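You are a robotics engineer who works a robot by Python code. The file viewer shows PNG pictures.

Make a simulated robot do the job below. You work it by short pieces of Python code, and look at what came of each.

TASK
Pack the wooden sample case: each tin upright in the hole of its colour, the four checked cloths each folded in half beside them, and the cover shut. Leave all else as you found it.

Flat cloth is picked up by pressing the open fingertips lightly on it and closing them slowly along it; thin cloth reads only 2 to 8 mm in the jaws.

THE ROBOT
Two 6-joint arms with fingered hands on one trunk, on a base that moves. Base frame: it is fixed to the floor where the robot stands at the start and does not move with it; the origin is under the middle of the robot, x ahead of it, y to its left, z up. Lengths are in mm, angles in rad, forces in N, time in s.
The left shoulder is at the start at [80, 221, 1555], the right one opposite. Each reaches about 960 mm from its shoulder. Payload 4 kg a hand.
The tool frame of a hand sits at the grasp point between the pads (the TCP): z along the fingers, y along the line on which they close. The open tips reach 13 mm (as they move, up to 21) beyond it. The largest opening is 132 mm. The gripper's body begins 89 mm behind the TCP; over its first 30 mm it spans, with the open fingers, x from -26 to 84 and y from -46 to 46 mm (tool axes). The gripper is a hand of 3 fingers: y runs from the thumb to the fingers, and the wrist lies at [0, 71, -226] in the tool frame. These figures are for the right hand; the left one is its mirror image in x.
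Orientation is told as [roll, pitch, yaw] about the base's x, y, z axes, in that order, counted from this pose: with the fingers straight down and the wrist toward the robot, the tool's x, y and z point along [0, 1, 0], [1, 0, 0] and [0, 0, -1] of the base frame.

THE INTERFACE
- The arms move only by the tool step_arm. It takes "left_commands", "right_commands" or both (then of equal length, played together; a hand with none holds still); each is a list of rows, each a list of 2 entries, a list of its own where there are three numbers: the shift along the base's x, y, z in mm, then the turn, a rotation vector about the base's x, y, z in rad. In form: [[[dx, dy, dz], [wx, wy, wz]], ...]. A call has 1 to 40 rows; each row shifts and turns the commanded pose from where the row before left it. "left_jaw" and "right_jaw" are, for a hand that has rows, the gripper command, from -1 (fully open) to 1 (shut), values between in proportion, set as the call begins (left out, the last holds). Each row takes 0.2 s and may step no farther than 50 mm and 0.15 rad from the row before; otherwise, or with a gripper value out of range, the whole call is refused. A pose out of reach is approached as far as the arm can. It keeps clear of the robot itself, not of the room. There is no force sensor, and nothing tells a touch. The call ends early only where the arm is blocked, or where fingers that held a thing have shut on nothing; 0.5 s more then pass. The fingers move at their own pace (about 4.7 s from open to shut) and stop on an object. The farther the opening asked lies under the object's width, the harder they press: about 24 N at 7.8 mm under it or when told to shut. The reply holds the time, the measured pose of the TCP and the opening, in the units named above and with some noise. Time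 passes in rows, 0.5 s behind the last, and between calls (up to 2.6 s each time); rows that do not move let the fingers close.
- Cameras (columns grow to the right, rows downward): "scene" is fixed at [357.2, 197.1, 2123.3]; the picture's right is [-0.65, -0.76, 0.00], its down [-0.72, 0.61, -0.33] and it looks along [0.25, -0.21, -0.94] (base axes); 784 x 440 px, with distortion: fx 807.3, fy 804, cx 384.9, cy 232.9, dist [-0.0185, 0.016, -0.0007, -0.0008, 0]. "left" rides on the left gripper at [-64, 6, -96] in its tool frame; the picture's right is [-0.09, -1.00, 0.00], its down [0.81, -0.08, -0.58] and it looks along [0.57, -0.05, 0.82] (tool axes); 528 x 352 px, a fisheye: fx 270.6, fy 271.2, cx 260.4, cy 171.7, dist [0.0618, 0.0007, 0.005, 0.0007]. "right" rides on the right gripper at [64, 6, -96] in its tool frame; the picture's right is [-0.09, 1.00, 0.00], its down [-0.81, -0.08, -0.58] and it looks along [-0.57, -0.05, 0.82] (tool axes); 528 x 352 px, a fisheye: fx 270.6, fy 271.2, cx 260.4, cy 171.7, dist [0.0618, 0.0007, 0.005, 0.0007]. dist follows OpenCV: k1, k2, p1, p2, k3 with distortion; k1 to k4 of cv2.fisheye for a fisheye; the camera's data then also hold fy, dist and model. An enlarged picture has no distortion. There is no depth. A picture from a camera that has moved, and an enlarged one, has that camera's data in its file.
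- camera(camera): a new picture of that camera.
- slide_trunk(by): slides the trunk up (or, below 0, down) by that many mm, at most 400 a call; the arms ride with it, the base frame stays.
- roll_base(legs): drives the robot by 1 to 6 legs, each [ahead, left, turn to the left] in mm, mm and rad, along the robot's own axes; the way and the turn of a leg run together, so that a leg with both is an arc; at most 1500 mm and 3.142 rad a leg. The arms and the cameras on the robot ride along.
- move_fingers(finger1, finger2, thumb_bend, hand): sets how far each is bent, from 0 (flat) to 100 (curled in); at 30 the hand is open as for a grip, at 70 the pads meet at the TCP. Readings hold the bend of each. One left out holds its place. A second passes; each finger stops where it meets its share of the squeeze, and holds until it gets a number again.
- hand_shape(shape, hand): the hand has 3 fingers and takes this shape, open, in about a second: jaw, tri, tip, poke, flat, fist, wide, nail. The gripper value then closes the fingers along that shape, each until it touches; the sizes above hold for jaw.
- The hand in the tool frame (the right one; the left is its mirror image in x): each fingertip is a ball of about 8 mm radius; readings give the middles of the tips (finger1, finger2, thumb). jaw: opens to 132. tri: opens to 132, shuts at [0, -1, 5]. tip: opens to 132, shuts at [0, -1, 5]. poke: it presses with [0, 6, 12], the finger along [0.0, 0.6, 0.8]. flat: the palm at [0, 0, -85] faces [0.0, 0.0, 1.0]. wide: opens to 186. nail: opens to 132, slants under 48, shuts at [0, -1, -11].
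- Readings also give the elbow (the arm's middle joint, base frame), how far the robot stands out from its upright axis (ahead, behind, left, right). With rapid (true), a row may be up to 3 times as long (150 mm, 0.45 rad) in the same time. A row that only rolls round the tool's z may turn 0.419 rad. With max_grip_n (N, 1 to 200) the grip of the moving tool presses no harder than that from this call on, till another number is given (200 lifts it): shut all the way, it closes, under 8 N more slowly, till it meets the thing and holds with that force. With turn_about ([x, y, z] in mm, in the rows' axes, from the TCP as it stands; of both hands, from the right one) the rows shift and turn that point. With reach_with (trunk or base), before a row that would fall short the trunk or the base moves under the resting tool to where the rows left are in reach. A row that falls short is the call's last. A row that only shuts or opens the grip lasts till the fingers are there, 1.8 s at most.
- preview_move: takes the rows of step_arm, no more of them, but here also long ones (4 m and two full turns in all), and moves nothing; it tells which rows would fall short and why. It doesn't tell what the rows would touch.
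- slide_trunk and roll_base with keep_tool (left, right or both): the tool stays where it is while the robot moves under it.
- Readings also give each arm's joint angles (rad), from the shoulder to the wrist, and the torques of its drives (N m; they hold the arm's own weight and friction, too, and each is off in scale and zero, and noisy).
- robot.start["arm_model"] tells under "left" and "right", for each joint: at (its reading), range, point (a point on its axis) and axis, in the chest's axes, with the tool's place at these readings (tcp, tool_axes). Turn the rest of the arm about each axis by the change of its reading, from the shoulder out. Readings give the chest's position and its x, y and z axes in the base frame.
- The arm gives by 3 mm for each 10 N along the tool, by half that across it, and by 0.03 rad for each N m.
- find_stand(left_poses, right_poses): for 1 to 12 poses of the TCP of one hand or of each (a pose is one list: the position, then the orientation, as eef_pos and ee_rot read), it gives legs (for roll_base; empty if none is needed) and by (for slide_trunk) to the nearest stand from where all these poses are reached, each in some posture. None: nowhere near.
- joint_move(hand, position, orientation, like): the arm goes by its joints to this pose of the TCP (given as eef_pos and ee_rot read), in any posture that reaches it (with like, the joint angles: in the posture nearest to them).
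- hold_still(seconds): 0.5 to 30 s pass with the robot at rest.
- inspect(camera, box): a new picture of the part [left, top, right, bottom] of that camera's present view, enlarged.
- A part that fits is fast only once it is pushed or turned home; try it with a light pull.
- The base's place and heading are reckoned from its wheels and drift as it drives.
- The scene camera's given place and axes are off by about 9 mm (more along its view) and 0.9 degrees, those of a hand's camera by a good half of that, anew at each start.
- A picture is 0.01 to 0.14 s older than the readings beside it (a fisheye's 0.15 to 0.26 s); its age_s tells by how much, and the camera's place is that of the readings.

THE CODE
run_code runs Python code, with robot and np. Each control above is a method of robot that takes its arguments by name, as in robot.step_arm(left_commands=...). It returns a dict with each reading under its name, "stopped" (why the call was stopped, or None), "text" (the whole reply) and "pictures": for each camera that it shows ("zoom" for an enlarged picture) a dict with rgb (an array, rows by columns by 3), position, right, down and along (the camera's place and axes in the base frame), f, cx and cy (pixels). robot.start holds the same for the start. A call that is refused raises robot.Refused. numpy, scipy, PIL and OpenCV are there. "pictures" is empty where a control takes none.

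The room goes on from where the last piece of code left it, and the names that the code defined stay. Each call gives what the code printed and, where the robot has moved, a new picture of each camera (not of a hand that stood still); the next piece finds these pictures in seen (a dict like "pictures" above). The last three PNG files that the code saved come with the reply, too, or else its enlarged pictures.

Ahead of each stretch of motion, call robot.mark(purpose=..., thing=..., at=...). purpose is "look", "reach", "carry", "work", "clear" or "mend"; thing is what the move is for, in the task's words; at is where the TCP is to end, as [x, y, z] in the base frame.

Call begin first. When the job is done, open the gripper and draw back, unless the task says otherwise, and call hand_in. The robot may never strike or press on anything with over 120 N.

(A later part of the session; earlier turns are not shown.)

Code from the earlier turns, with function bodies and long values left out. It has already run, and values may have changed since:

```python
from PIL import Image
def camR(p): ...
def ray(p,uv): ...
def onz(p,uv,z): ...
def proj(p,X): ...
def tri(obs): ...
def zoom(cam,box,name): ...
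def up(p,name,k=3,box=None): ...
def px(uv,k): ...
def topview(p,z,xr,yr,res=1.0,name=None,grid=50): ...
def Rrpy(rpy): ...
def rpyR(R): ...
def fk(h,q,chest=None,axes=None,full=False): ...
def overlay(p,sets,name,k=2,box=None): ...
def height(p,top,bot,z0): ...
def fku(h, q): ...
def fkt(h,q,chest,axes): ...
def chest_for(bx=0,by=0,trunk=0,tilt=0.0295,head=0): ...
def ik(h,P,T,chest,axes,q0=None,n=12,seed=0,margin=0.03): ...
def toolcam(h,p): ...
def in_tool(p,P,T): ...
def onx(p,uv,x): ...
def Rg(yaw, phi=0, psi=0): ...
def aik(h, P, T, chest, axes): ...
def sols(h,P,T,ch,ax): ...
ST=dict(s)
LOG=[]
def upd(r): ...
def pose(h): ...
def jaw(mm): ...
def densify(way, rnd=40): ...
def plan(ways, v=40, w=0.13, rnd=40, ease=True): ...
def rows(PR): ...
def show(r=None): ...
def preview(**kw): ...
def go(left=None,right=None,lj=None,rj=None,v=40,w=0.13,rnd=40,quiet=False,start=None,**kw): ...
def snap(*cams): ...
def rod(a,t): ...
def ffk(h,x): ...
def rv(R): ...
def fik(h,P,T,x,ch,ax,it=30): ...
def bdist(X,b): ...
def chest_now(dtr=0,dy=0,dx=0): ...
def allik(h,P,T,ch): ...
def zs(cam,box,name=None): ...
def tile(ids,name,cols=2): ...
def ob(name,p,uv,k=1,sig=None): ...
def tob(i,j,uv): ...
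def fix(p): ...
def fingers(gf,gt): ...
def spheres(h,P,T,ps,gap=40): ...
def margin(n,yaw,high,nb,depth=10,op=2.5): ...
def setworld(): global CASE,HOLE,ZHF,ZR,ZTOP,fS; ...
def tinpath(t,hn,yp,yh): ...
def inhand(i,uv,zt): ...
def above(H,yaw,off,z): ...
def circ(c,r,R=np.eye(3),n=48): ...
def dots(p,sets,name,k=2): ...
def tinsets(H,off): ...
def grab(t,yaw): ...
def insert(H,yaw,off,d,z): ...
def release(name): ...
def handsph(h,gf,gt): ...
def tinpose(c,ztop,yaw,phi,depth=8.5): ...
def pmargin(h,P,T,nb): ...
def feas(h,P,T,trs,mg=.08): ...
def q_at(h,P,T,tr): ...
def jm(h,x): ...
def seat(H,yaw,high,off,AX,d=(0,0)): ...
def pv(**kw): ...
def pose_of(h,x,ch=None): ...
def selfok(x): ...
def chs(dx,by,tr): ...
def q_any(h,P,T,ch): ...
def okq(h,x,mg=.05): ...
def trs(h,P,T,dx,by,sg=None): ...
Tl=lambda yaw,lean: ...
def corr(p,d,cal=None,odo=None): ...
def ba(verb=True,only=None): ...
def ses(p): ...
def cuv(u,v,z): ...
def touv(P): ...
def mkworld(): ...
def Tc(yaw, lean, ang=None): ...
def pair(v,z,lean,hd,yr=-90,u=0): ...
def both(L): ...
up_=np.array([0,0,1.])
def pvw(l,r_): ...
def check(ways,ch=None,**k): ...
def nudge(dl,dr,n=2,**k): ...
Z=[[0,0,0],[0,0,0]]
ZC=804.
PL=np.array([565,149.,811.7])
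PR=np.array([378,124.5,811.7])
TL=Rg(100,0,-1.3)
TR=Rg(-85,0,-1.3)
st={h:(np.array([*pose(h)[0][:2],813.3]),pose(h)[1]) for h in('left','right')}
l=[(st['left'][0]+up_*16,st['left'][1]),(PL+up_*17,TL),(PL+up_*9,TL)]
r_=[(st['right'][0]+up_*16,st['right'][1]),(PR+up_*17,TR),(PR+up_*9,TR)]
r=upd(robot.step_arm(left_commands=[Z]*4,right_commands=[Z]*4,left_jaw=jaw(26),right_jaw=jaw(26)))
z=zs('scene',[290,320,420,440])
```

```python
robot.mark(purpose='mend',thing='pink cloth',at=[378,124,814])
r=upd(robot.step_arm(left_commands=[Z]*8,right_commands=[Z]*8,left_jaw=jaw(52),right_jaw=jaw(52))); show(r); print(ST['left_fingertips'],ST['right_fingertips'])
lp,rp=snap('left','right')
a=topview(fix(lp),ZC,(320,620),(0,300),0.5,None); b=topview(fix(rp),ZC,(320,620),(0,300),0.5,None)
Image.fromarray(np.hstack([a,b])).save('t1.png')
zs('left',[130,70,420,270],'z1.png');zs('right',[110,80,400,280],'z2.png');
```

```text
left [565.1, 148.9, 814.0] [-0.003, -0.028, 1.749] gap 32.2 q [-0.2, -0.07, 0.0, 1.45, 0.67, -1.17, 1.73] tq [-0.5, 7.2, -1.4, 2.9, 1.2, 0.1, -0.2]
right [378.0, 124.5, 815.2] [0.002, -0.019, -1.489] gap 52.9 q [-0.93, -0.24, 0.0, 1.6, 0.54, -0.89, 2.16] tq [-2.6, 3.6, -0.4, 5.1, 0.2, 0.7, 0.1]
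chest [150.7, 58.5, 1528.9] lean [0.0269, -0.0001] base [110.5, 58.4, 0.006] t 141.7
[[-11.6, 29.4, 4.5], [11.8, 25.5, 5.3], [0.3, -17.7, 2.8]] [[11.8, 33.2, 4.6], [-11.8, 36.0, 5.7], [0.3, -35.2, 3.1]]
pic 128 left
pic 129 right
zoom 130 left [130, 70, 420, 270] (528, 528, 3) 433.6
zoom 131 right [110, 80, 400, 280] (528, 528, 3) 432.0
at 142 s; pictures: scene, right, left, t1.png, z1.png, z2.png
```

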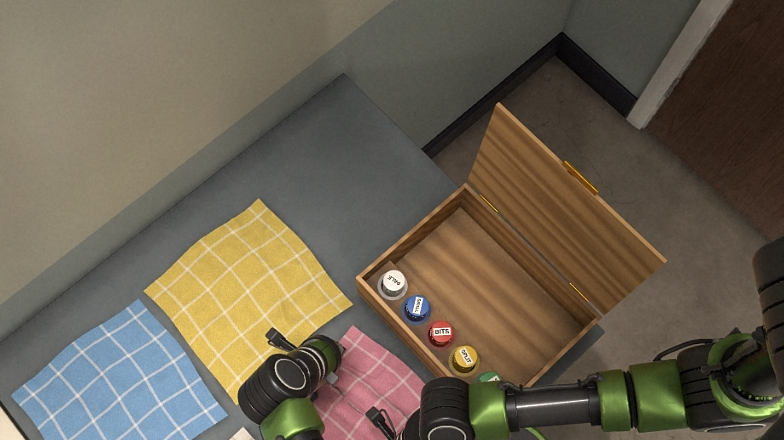

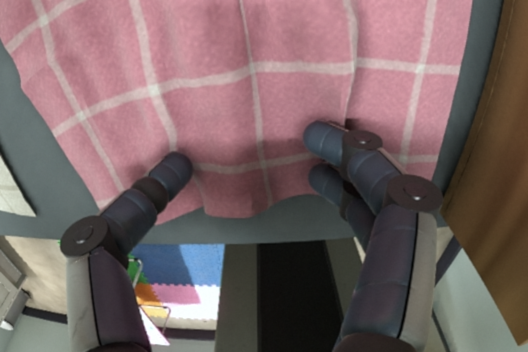

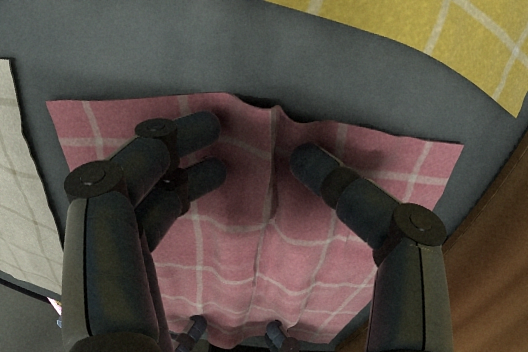

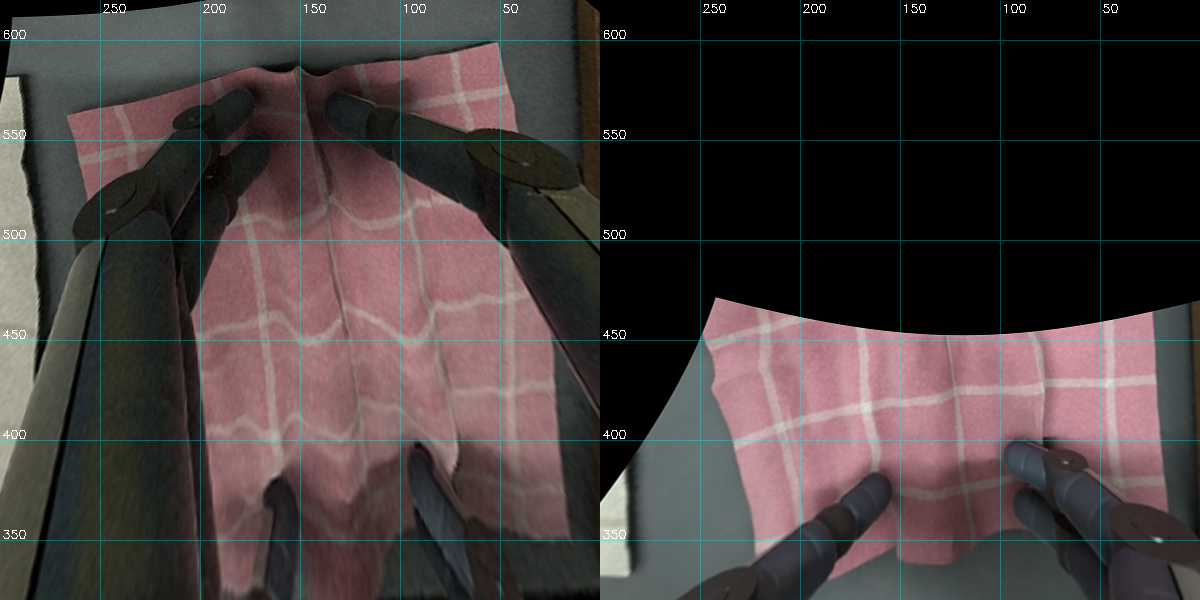

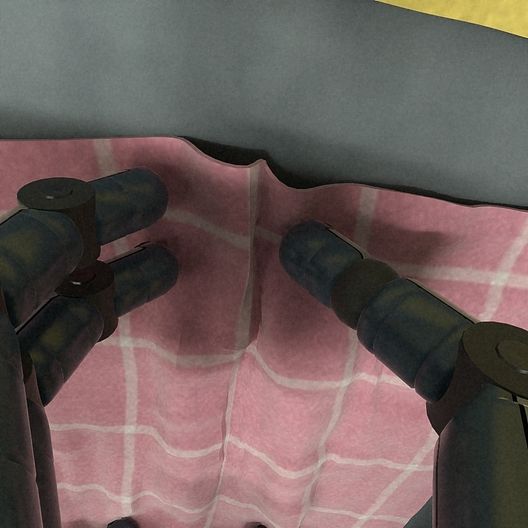

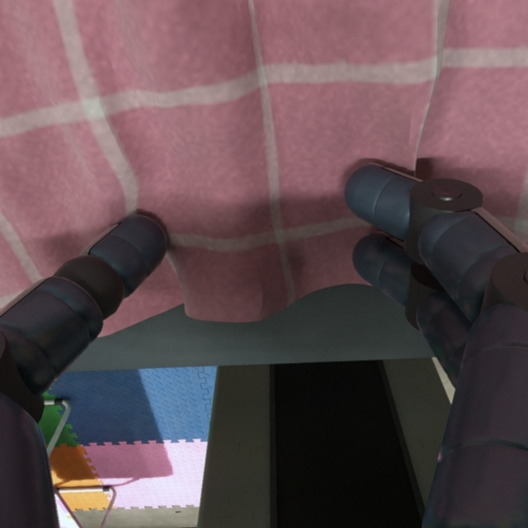

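```python
def tiltrow(h,deg,dz):
    T=pose(h)[1]; return [[0,0,dz],[float(v) for v in T[:,0]*np.radians(deg)]]
robot.mark(purpose='work',thing='pink cloth',at=[378,124,814])
r=upd(robot.step_arm(left_commands=[tiltrow('left',1.2,-2)],right_commands=[tiltrow('right',0.8,-2)])); show(r); print(ST['left_fingertips'],ST['right_fingertips'])
r=upd(robot.step_arm(left_commands=[Z]*3,right_commands=[Z]*3,left_jaw=jaw(24),right_jaw=jaw(32))); show(r); print(ST['left_fingertips'],ST['right_fingertips'])
zs('left',[160,80,390,250],'z1.png');zs('right',[140,90,370,260],'z2.png');
```

```text
left [565.2, 148.5, 814.4] [-0.005, -0.014, 1.751] gap 32.4 q [-0.19, -0.07, 0.0, 1.45, 0.69, -1.17, 1.72] tq [0.1, 7.1, -1.4, 1.9, 0.9, 0.2, -0.2]
right [378.0, 123.7, 814.4] [0.002, -0.007, -1.489] gap 54.0 q [-0.92, -0.24, 0.0, 1.6, 0.56, -0.88, 2.14] tq [-2.9, 5.7, 0.1, 4.1, -0.0, 0.9, 0.0]
chest [149.6, 58.1, 1529.0] lean [0.0262, -0.0004] base [110.4, 58.4, 0.006] t 142.9
[[-12.0, 29.7, 4.8], [12.0, 27.1, 4.4], [-0.4, -19.9, 3.9]] [[11.8, 33.2, 4.6], [-11.9, 34.7, 5.7], [-0.2, -36.7, 4.0]]
left [565.3, 148.2, 812.7] [-0.003, -0.005, 1.749] gap 13.7 q [-0.19, -0.07, 0.0, 1.45, 0.7, -1.17, 1.71] tq [1.3, 7.0, -1.8, 2.9, 0.5, 0.0, -0.1]
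right [378.2, 125.1, 811.9] [0.0, -0.01, -1.489] gap 17.2 q [-0.92, -0.24, 0.0, 1.59, 0.56, -0.87, 2.14] tq [-1.6, 4.3, 1.6, 5.3, -0.4, 0.6, 0.1]
chest [150.9, 58.7, 1529.0] lean [0.0271, 0.0] base [110.5, 58.4, 0.006] t 144.4
[[-12.9, 12.6, 2.3], [12.0, 13.2, 3.2], [0.3, -7.7, 2.5]] [[12.1, 8.7, 2.0], [-12.1, 10.8, 1.6], [0.0, -12.5, 1.2]]
zoom 132 left [160, 80, 390, 250] (528, 528, 3) 569.4
zoom 133 right [140, 90, 370, 260] (528, 528, 3) 572.2
at 144 s; pictures: scene, right, left, z1.png, z2.png
```

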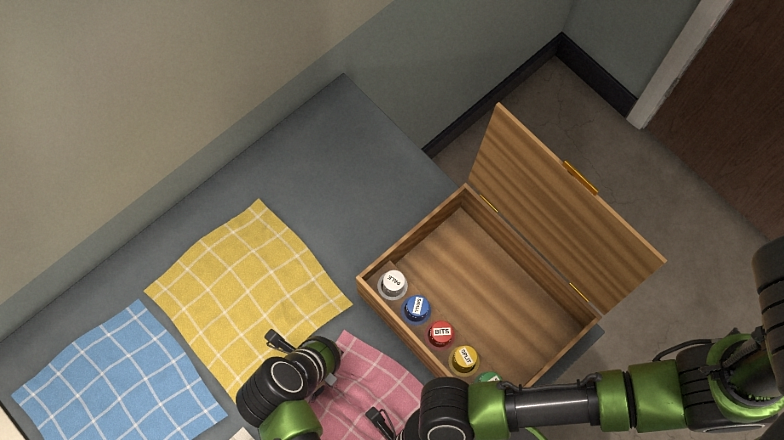

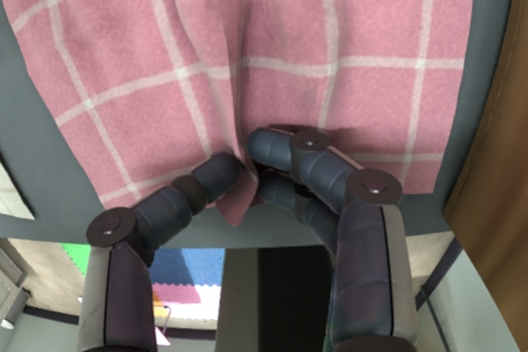

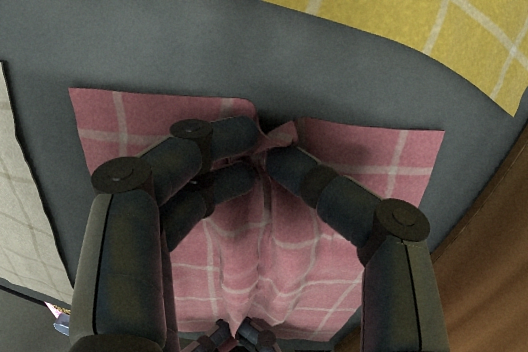

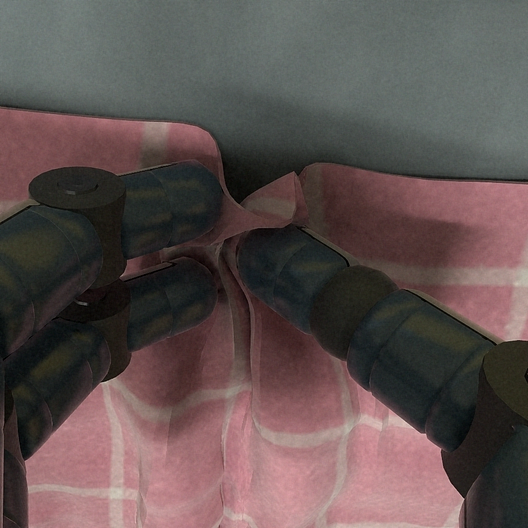

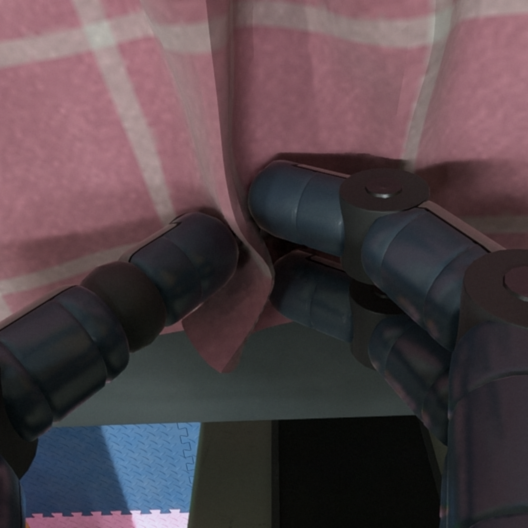

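```python
r=upd(robot.step_arm(left_commands=[Z]*2,right_commands=[Z]*2,left_jaw=1,right_jaw=1)); show(r); print(ST['left_fingertips'],ST['right_fingertips'])
robot.mark(purpose='work',thing='pink cloth',at=[378,125,950])
st={h:(np.array([*pose(h)[0][:2],809.7]),pose(h)[1]) for h in('left','right')}
go(left=[(st['left'][0]+up_*45,Rg(99))],right=[(st['right'][0]+up_*45,Rg(-84))],v=10,start=st); print(ST['left_fingertips'],ST['right_fingertips'])
zs('left',[130,70,420,300],'z1.png');zs('right',[110,40,400,280],'z2.png');
```

```text
left [565.2, 149.2, 812.0] [-0.003, -0.007, 1.75] gap 11.4 q [-0.19, -0.07, 0.0, 1.45, 0.7, -1.17, 1.71] tq [0.1, 7.1, -1.7, 3.7, 1.0, 0.2, -0.1]
right [378.3, 124.5, 811.7] [0.002, -0.012, -1.489] gap 11.1 q [-0.92, -0.24, 0.0, 1.59, 0.56, -0.87, 2.14] tq [-2.9, 6.0, 0.8, 6.0, 0.2, 0.7, 0.1]
chest [151.3, 58.8, 1528.8] lean [0.0273, 0.0001] base [110.5, 58.4, 0.006] t 145.2
[[-11.7, 12.4, 2.3], [11.7, 9.1, 1.6], [0.1, -1.9, -0.9]] [[12.0, 6.4, 2.9], [-12.1, 7.2, 2.3], [0.0, -5.0, -1.6]]
left [565.7, 148.4, 854.9] [0.0, 0.002, 1.721] gap 10.4 q [-0.18, -0.09, 0.0, 1.6, 0.68, -1.29, 1.77] tq [1.4, 8.5, -1.9, 6.0, 0.8, 0.0, -0.2]
right [378.0, 124.0, 855.1] [-0.002, 0.0, -1.466] gap 8.5 q [-0.92, -0.27, 0.0, 1.75, 0.54, -0.99, 2.18] tq [-2.6, 5.3, 0.4, 8.8, 0.0, 0.6, 0.3]
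chest [152.3, 58.9, 1528.8] lean [0.028, 0.0002] base [110.5, 58.4, 0.006] t 147.0
 err left [ 0.5 -0.8  0.2] [-0.002, -0.0, -0.007] rows 6
 err right [-0.3 -0.5  0.4] [-0.0, 0.002, 0.0] rows 6
[[-11.7, 12.4, 2.3], [11.7, 9.1, 1.6], [0.1, -1.9, -0.9]] [[12.3, 6.6, 3.5], [-11.9, 5.8, 2.9], [0.3, -5.3, -0.3]]
zoom 134 left [130, 70, 420, 300] (528, 528, 3) 422.3
zoom 135 right [110, 40, 400, 280] (528, 528, 3) 421.7
at 147 s; pictures: scene, right, left, z1.png, z2.png
```

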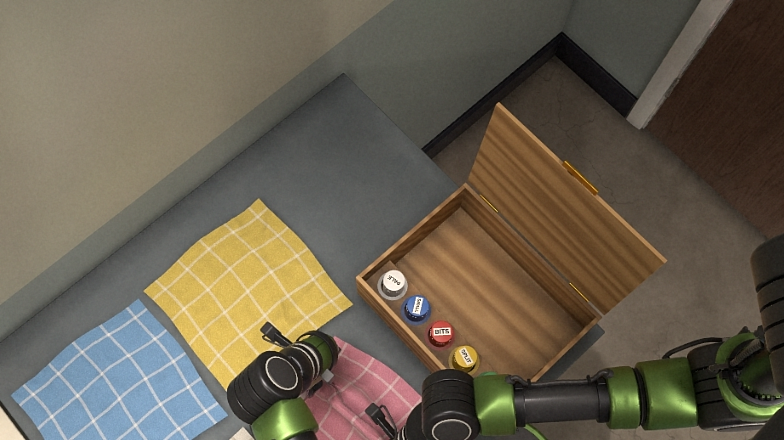

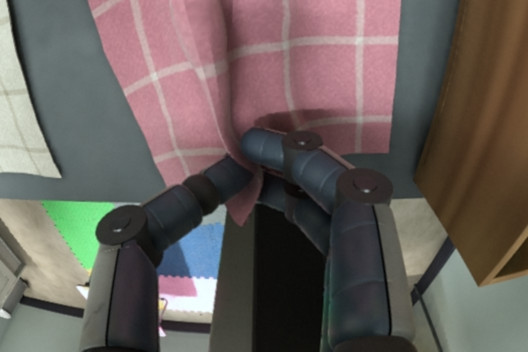

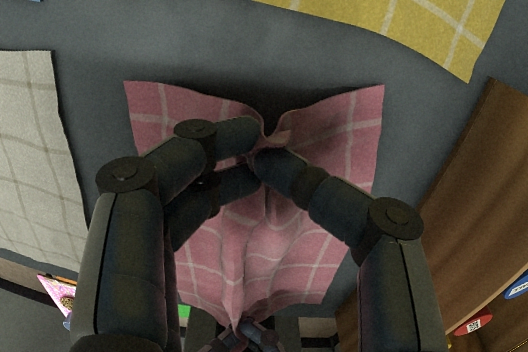

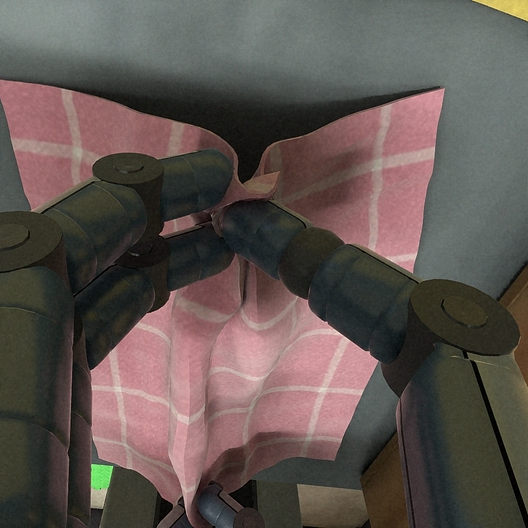

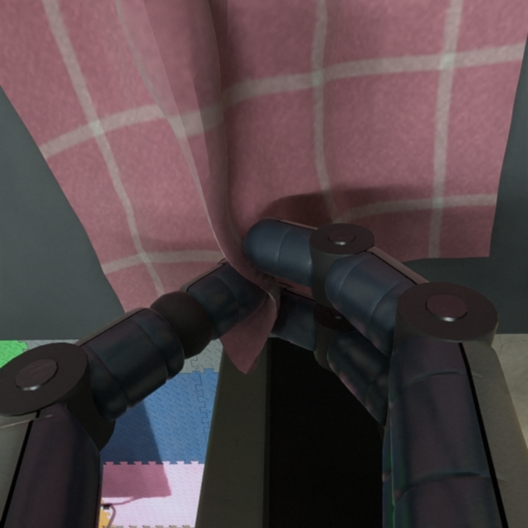

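```python
hd=95.5
def pairw(c,ang,z,lean,hd,yl=90,yr=-90):
    d=np.array([np.cos(np.radians(ang)),np.sin(np.radians(ang))])*hd
    return (np.array([*(np.array(c)+d),z]),Tc(yl,lean,ang)),(np.array([*(np.array(c)-d),z]),Tc(yr,lean,ang))
B=[pairw((474,134),6,935,2,hd),pairw((482,95),4,990,8,hd)]
l,r_=both(B); check({'left':[pose('left')]+l,'right':[pose('right')]+r_},gap=8)
robot.mark(purpose='carry',thing='pink cloth',at=[float(v) for v in cuv(-hd,104,840)])
go(left=l,right=r_,v=20,rnd=25); print(ST['left_fingertips'],ST['right_fingertips'])
lp,rp=snap('left','right'); up(lp,'l.png',2); up(rp,'r.png',2); zs('scene',[290,280,480,440],'z1.png');
```

```text
left n 5 ikerr 0.0 margin(j,row) (0.46, 5, 5) step 0.11 end [-0.22, -0.05, 1.92, 0.79, -1.55, 1.96] {'table': (39, 18, 0)}
right n 5 ikerr 0.0 margin(j,row) (0.39, 3, 5) step 0.13 end [-0.91, -0.28, 2.17, 0.34, -1.45, 2.44] {'table': (39, 18, 0)}
arm-arm 61 at row 5
left [576.8, 101.3, 989.3] [0.004, 0.147, 1.648] gap 10.3 q [-0.22, -0.06, 0.0, 1.92, 0.79, -1.54, 1.96] tq [0.8, 8.5, -1.9, 5.2, 0.8, 0.3, -0.1]
right [386.8, 89.0, 989.5] [0.002, -0.138, -1.497] gap 8.5 q [-0.91, -0.28, 0.0, 2.17, 0.35, -1.45, 2.44] tq [-3.4, 5.8, -0.0, 6.9, -0.0, 0.7, 0.1]
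chest [152.3, 58.8, 1528.8] lean [0.028, 0.0001] base [110.5, 58.4, 0.006] t 150.1
 err left [-0.5 -0.4 -0.7] [-0.008, 0.003, 0.007] rows 9
 err right [ 0.1  0.7 -0.5] [0.002, -0.002, 0.004] rows 9
[[-11.7, 12.4, 2.3], [12.2, 8.8, 2.0], [0.1, -2.0, 0.6]] [[12.3, 6.6, 3.5], [-11.9, 5.8, 2.9], [0.3, -5.3, -0.3]]
pic 136 left
pic 137 right
zoom 138 scene [290, 280, 480, 440] (443, 784, 3) 2222.5
at 150 s; pictures: scene, right, left, l.png, r.png, z1.png
```

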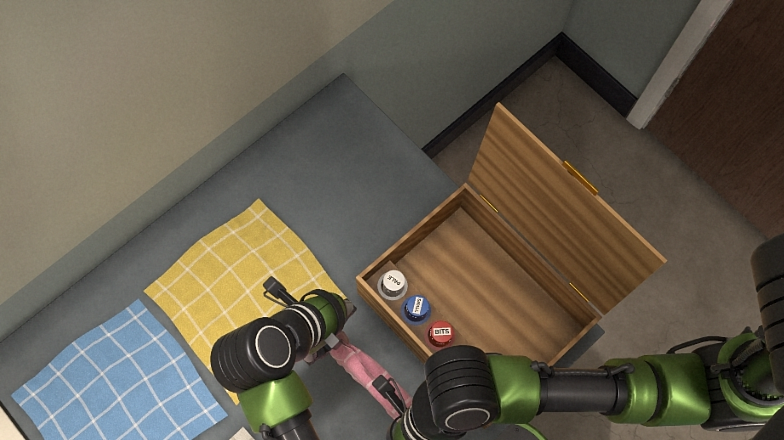

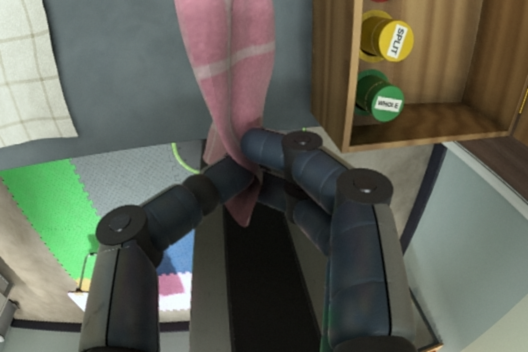

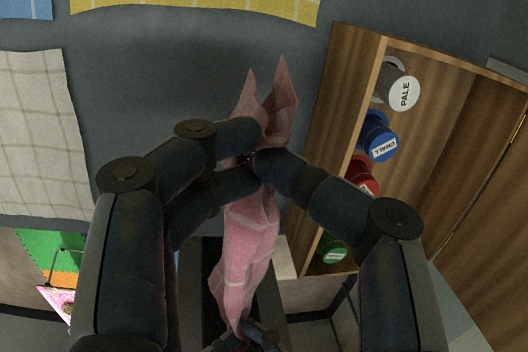

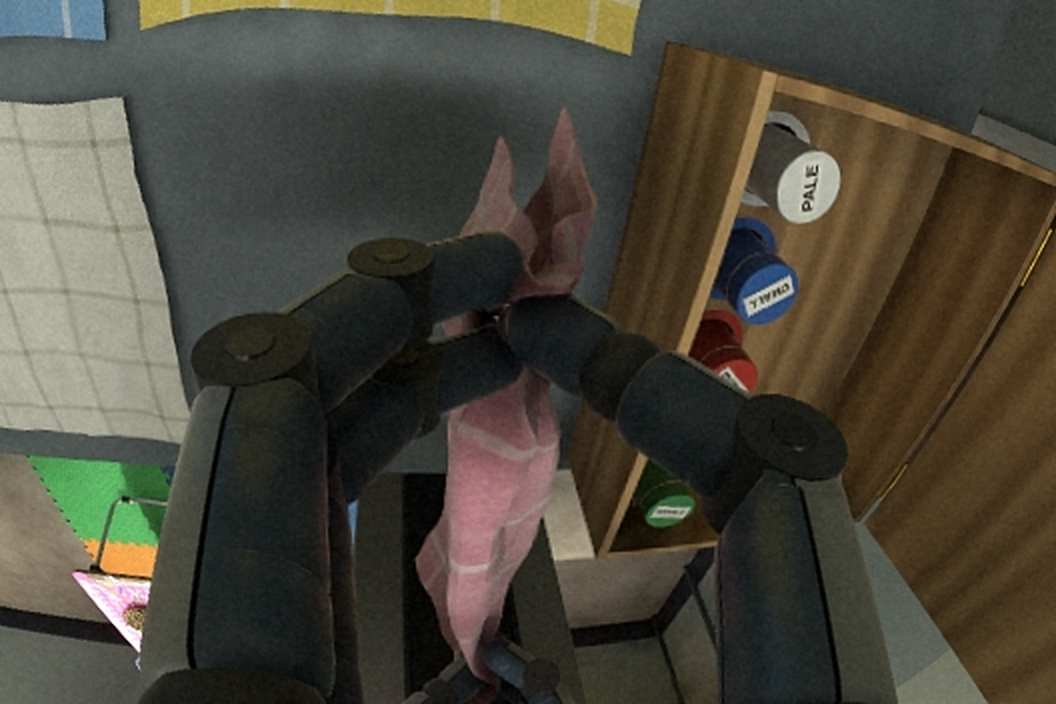

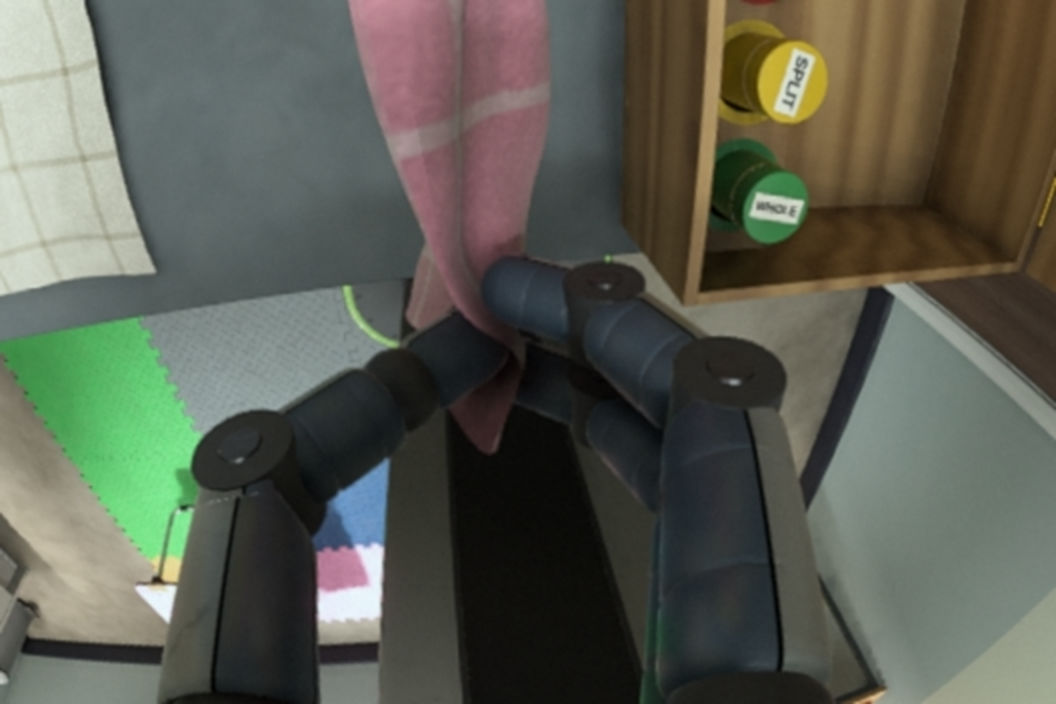

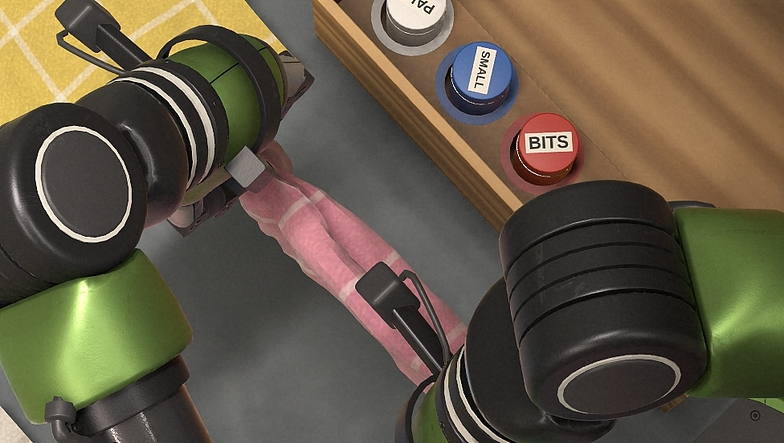

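```python
f=fix(lp)
for uv in ((500,137),(565,107)): print([onx(f,px(uv,2),x).round(0) for x in (600,608)])
B=[pair(270,1022,14,hd),pair(110,1022,22,hd),pair(30,985,26,hd),pair(22,945,26,hd)]
l,r_=both(B); check({'left':[pose('left')]+l,'right':[pose('right')]+r_},gap=8); t=pv(left=l,right=r_); print(t)
assert 'every row' in t
go(left=l,right=r_,v=24,rnd=35)
lp,rp=snap('left','right'); up(lp,'l.png',2); up(rp,'r.png',2); zs('scene',[400,190,620,420],'z1.png');
```

```text
[array([600., 106., 923.]), array([608., 111., 956.])]
[array([600.,  69., 849.]), array([608.,  82., 898.])]
left n 10 ikerr 0.0 margin(j,row) (0.48, 5, 1) step 0.15 end [-0.72, 0.29, 1.24, 1.05, -0.86, 1.87] {'wallR': (39, 48, 10), 'lid': (7, 58, 10)}
right n 10 ikerr 0.0 margin(j,row) (0.14, 3, 6) step 0.17 end [0.07, -0.56, 2.23, 0.25, -1.66, 1.48] {'wallR': (39, 19, 10), 'lid': (8, 28, 10)}
arm-arm 61 at row 0
every row is in reach
left [592.0, -200.7, 944.9] [-0.004, 0.45, 1.609] gap 8.5 q [-0.72, 0.29, 0.0, 1.24, 1.04, -0.86, 1.87] tq [1.4, 15.6, -1.6, 6.2, 0.9, 0.2, -0.1]
right [401.3, -209.0, 945.3] [-0.002, -0.456, -1.531] gap 8.3 q [0.06, -0.56, 0.0, 2.23, 0.24, -1.66, 1.49] tq [-2.4, 0.6, -0.5, 7.8, -0.2, 0.3, 0.1]
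chest [152.3, 57.5, 1528.8] lean [0.028, -0.0007] base [110.5, 58.4, 0.006] t 154.9
 err left [-0.2  0.3 -0.1] [0.004, -0.003, -0.001] rows 16
 err right [-0.  -0.   0.3] [-0.002, 0.002, -0.003] rows 16
pic 139 left
pic 140 right
zoom 141 scene [400, 190, 620, 420] (443, 784, 3) 1545.0
at 155 s; pictures: scene, right, left, l.png, r.png, z1.png
```

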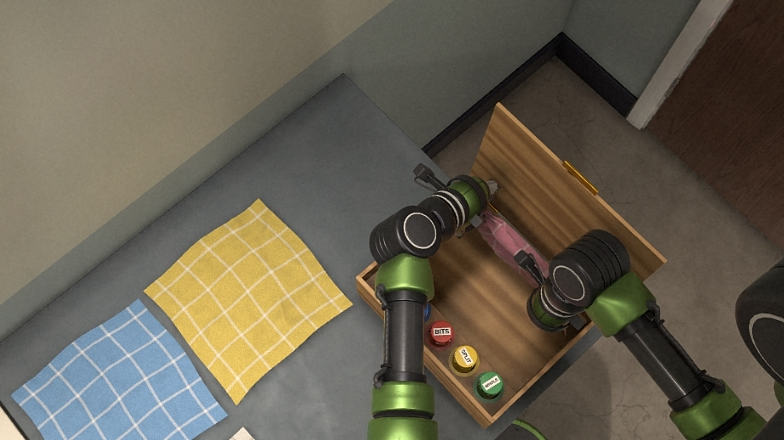

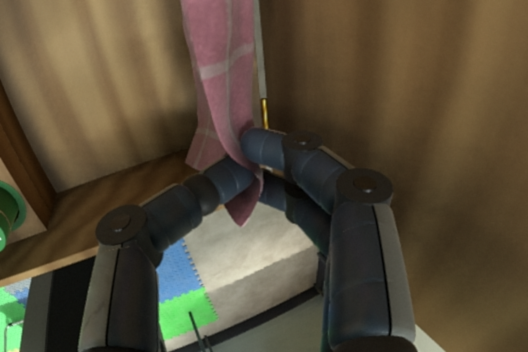

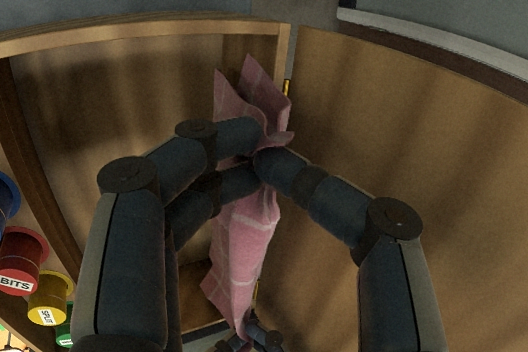

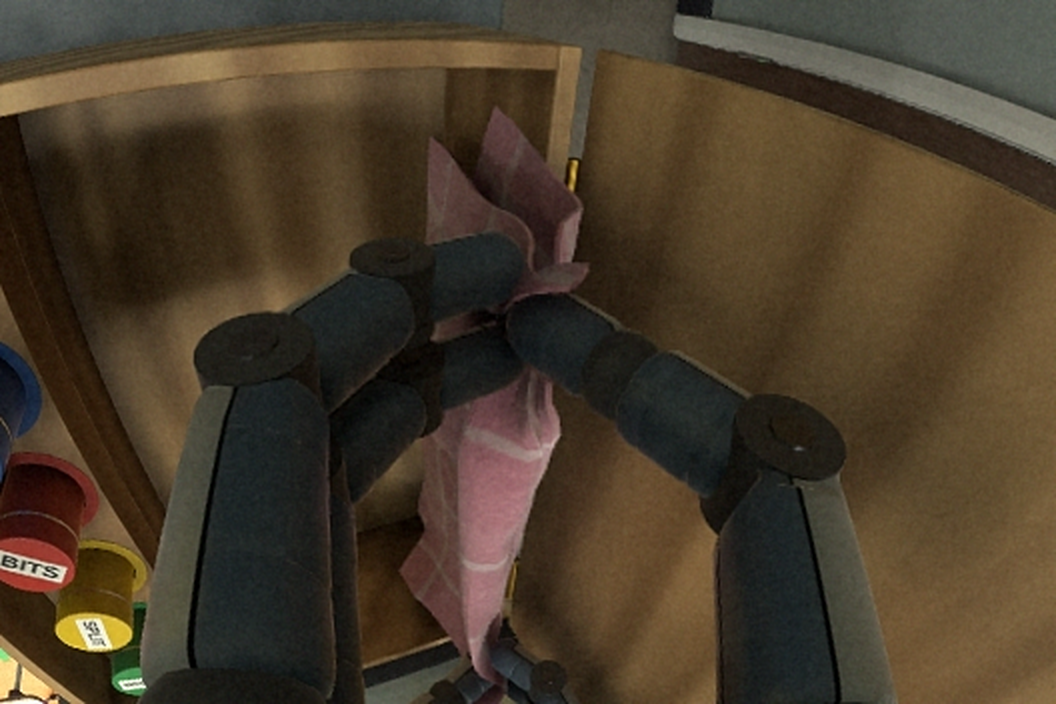

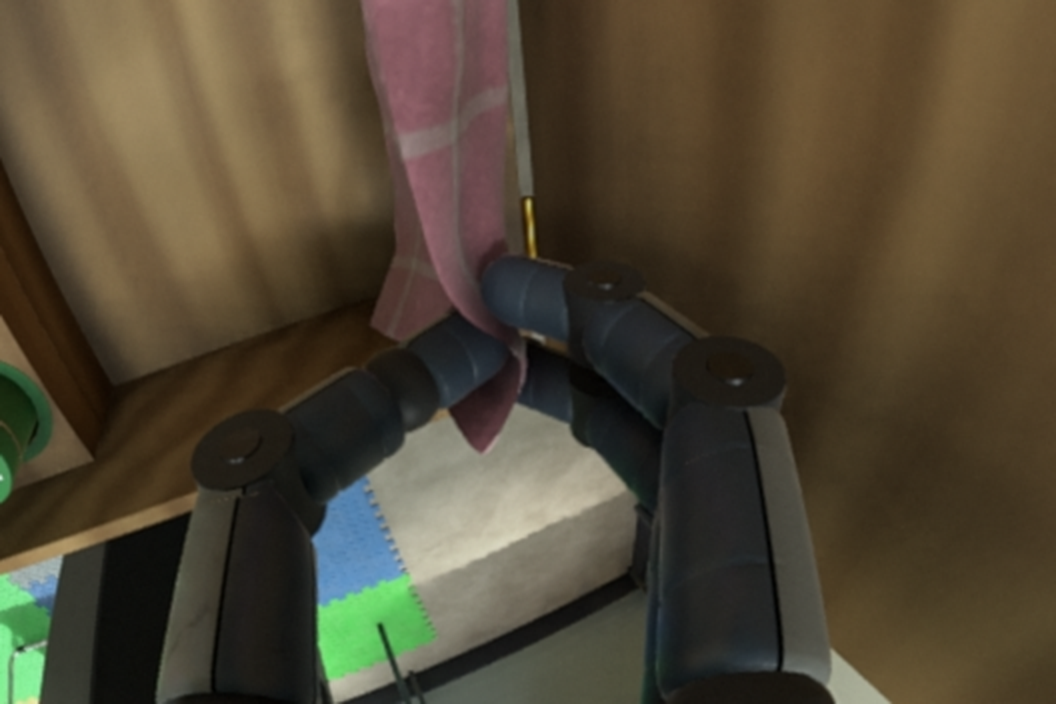

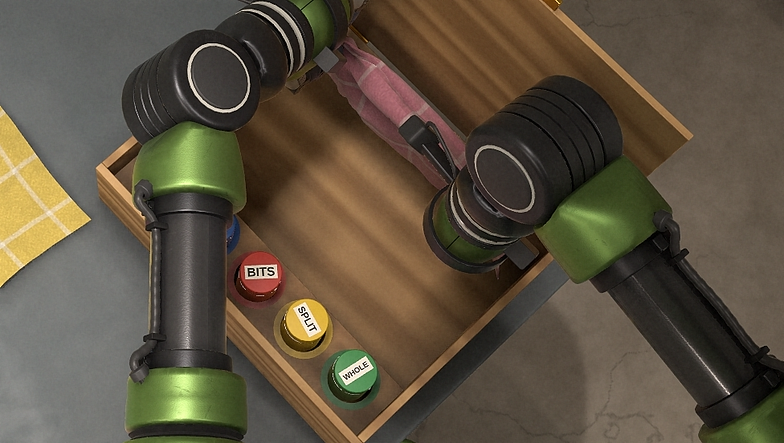

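```python
show()
```

```text
left [592.0, -200.7, 944.9] [-0.004, 0.45, 1.609] gap 8.5 q [-0.72, 0.29, 0.0, 1.24, 1.04, -0.86, 1.87] tq [1.4, 15.6, -1.6, 6.2, 0.9, 0.2, -0.1]
right [401.3, -209.0, 945.3] [-0.002, -0.456, -1.531] gap 8.3 q [0.06, -0.56, 0.0, 2.23, 0.24, -1.66, 1.49] tq [-2.4, 0.6, -0.5, 7.8, -0.2, 0.3, 0.1]
chest [152.3, 57.5, 1528.8] lean [0.028, -0.0007] base [110.5, 58.4, 0.006] t 154.9
at 155 s; pictures: none, as the robot has not moved
```

```python
s,l,r=snap('scene','left','right')
Image.fromarray(s['rgb']).save('s.png')
Image.fromarray(np.hstack([l['rgb'],r['rgb']])).resize((1584,528)).save('h.png')
print(proj(fix(s),np.array([cuv(0,112,900)])))
z=zs('scene',[400,150,640,400],'z.png')
W=[pair(22,932,26,hd),pair(45,902,20,hd),pair(104,838,2,hd)]
l_,r_=both(W)
check({'left':[pose('left')]+l_,'right':[pose('right')]+r_},gap=8)
W2=[pair(104,838,2,hd),pair(108,856,2,hd),pair(122,878,0,hd),pair(135,930,5,hd)]
l_,r_=both(W2)
check({'left':l_,'right':r_},gap=24)
```

```text
pic 142 scene
pic 143 left
pic 144 right
[[478.35 297.02]]
zoom 145 scene [400, 150, 640, 400] (443, 784, 3) 1421.9
left n 5 ikerr 0.0 margin(j,row) (0.96, 3, 5) step 0.14 end [-0.72, 0.34, 1.0, 0.66, -0.89, 2.01] {'wallF': (25, 16, 5), 'wallR': (22, 52, 2), 'lid': (7, 58, 0), 'table': (21, 18, 5), 'rack': (9, 34, 5), 'tins': (10, 39, 5)}
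right n 5 ikerr 0.0 margin(j,row) (0.39, 3, 1) step 0.12 end [0.15, -0.49, 1.86, 0.65, -1.5, 1.28] {'wallN': (26, 39, 4), 'wallR': (22, 27, 2), 'lid': (8, 28, 0), 'table': (21, 48, 5), 'rack': (6, 56, 5), 'tins': (6, 58, 5)}
arm-arm 67 at row 0
left n 4 ikerr 0.1 margin(j,row) (0.85, 5, 4) step 0.15 end [-0.65, 0.2, 1.46, 0.62, -1.15, 2.14] {'wallF': (25, 16, 0), 'table': (21, 18, 0), 'rack': (5, 34, 0), 'tins': (4, 30, 2)}
right n 4 ikerr 0.0 margin(j,row) (0.39, 3, 4) step 0.15 end [-0.09, -0.56, 2.17, 0.61, -1.56, 1.62] {'wallN': (26, 39, 0), 'lid': (16, 11, 0), 'table': (21, 48, 0), 'rack': (3, 56, 0), 'tins': (0, 58, 1)}
arm-arm 68 at row 3
at 155 s; pictures: s.png, h.png, z.png
```

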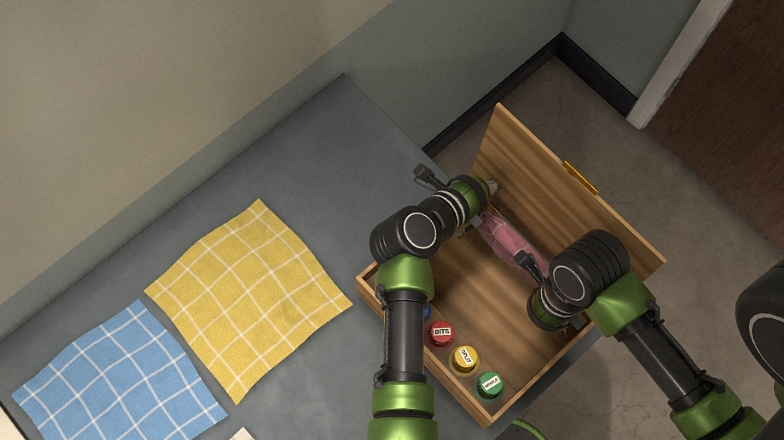

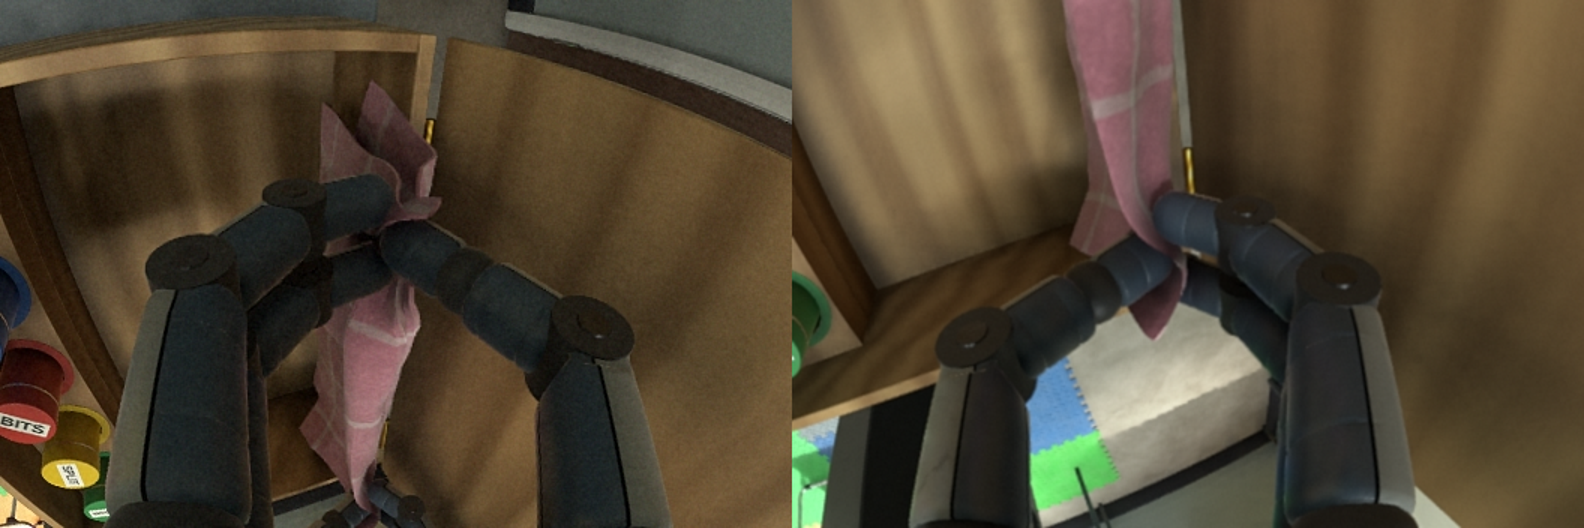

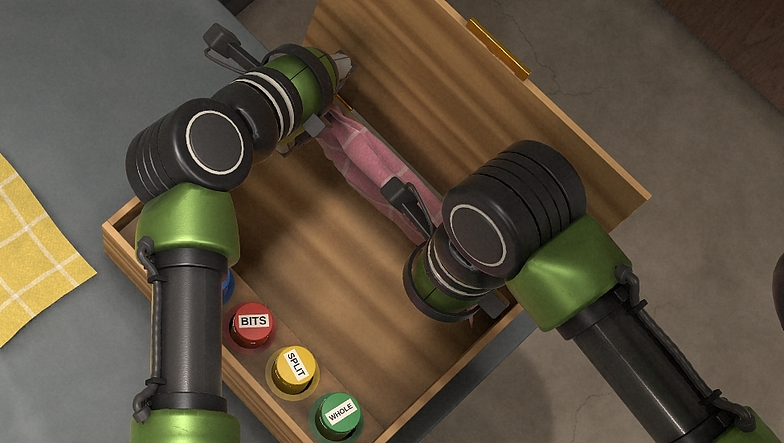

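```python
robot.mark(purpose='carry',thing='pink checked cloth',at=[float(x) for x in cuv(hd,104,838)])
l_,r_=both([pair(22,930,26,hd),pair(45,902,20,hd),pair(68,878,13,hd)])
r=go(left=l_,right=r_,v=14,rnd=15)
s,l,r=snap('scene','left','right')
Image.fromarray(np.hstack([l['rgb'],r['rgb']])).resize((1584,528)).save('h.png')
z=zs('scene',[400,150,640,400],'z.png')
```

```text
left [590.3, -155.6, 877.9] [0.004, 0.227, 1.613] gap 7.5 q [-0.71, 0.31, 0.0, 1.11, 0.85, -0.88, 1.93] tq [0.5, 16.7, -1.7, 5.4, 0.7, 0.4, -0.1]
right [399.4, -163.1, 877.1] [0.003, -0.228, -1.534] gap 8.2 q [0.1, -0.54, 0.0, 2.02, 0.47, -1.53, 1.4] tq [-3.6, 1.0, -0.1, 6.9, 0.3, 0.3, 0.2]
chest [152.4, 57.5, 1528.8] lean [0.0281, -0.0007] base [110.5, 58.4, 0.006] t 157.3
 err left [ 0.  -0.5 -0.1] [-0.0, 0.004, -0.0] rows 8
 err right [-0.  -0.1 -0.9] [-0.001, -0.003, -0.004] rows 8
pic 146 scene
pic 147 left
pic 148 right
zoom 149 scene [400, 150, 640, 400] (443, 784, 3) 1421.9
at 157 s; pictures: scene, right, left, h.png, z.png
```

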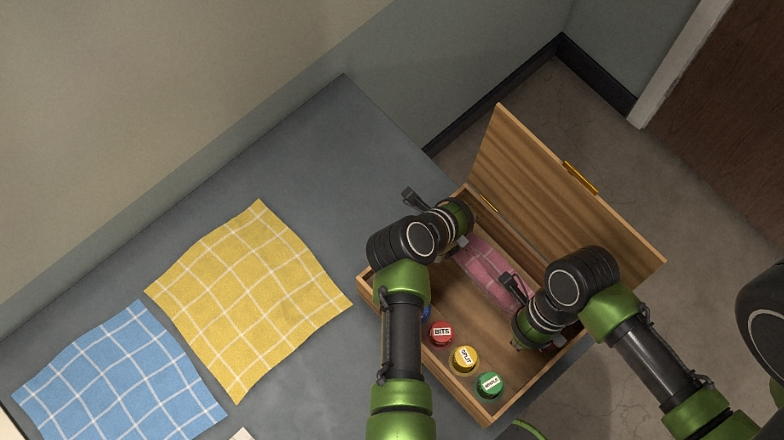

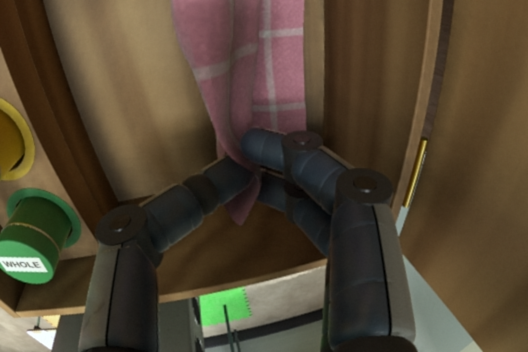

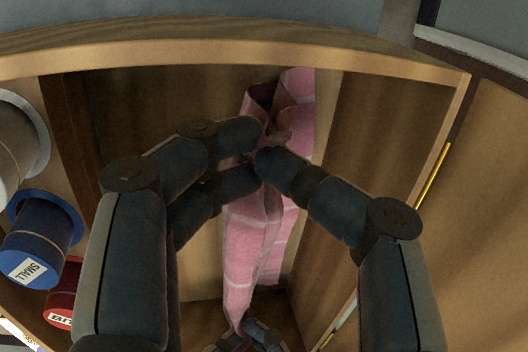

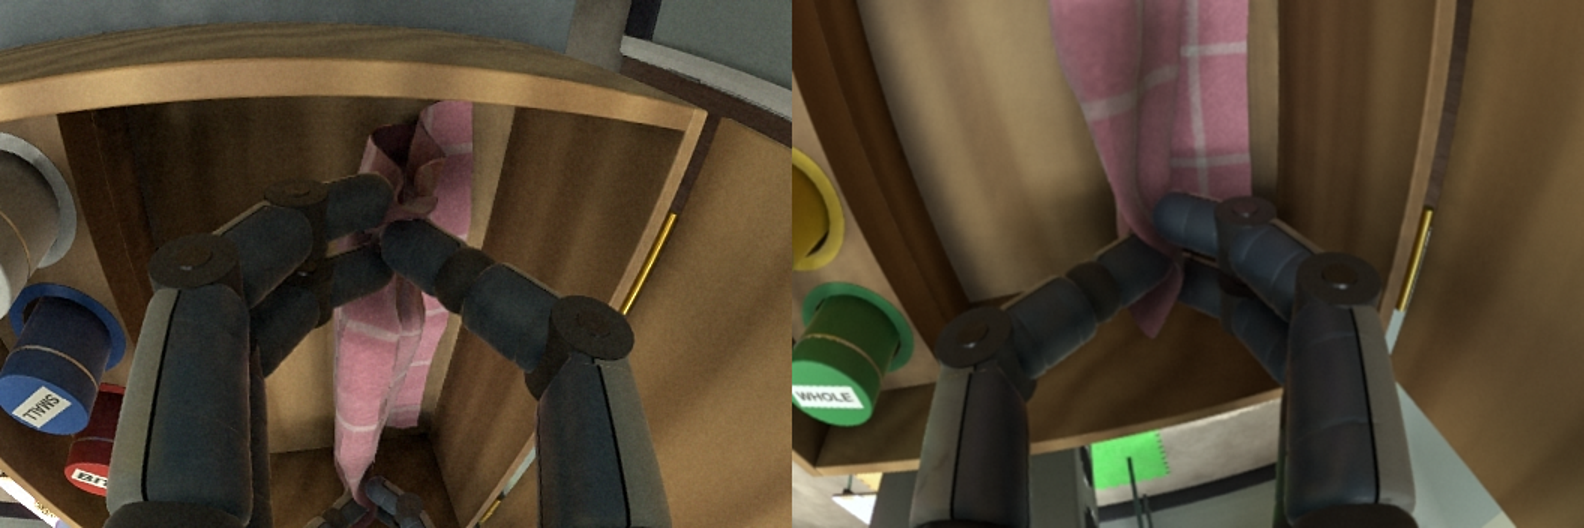

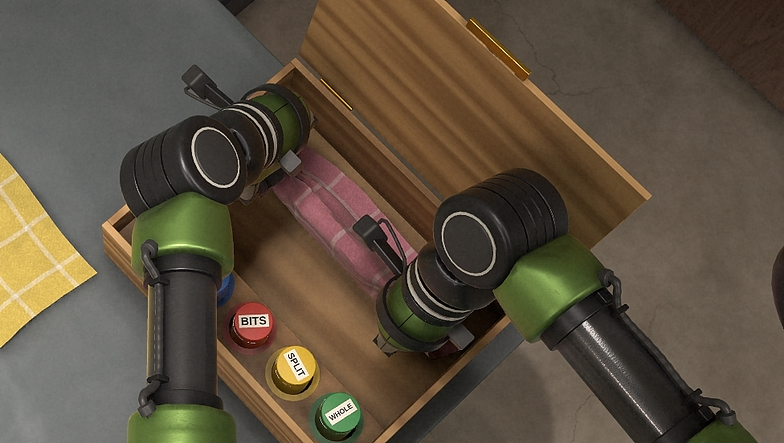

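```python
for uv in [(305,10),(305,100),(305,125)]: print(touv(onz(fix(LOG[148]),uv,815)).round(0))
for uv in [(314,70),(314,150),(283,284)]: print(touv(onz(fix(LOG[147]),uv,815)).round(0))
l_,r_=both([pair(104,838,1,hd)])
r=go(left=l_,right=r_,v=14,rnd=15)
s,l,r=snap('scene','left','right')
Image.fromarray(np.hstack([l['rgb'],r['rgb']])).resize((1584,528)).save('h.png')
z=zs('scene',[400,180,600,400],'z.png')
```

```text
[-29.  15. 815.]
[-89.  17. 815.]
[-108.   17.  815.]
[121.  25. 815.]
[ 61.  13. 815.]
[-124.    8.  815.]
left [588.7, -118.7, 838.5] [0.003, 0.014, 1.611] gap 7.4 q [-0.72, 0.35, 0.0, 0.99, 0.63, -0.9, 2.03] tq [1.4, 16.7, -1.9, 6.3, 0.7, 0.2, -0.0]
right [397.8, -127.1, 838.0] [0.003, -0.017, -1.526] gap 8.2 q [0.17, -0.49, 0.0, 1.85, 0.67, -1.52, 1.25] tq [-1.5, 1.5, 0.2, 7.0, 0.1, 0.2, 0.1]
chest [152.4, 57.5, 1528.8] lean [0.0281, -0.0008] base [110.5, 58.4, 0.006] t 159.5
 err left [-0.1  0.4  0.5] [0.003, 0.003, -0.001] rows 5
 err right [-0.1 -0.1  0. ] [0.001, -0.003, 0.003] rows 5
pic 150 scene
pic 151 left
pic 152 right
zoom 153 scene [400, 180, 600, 400] (443, 784, 3) 1616.5
at 159 s; pictures: scene, right, left, h.png, z.png
```

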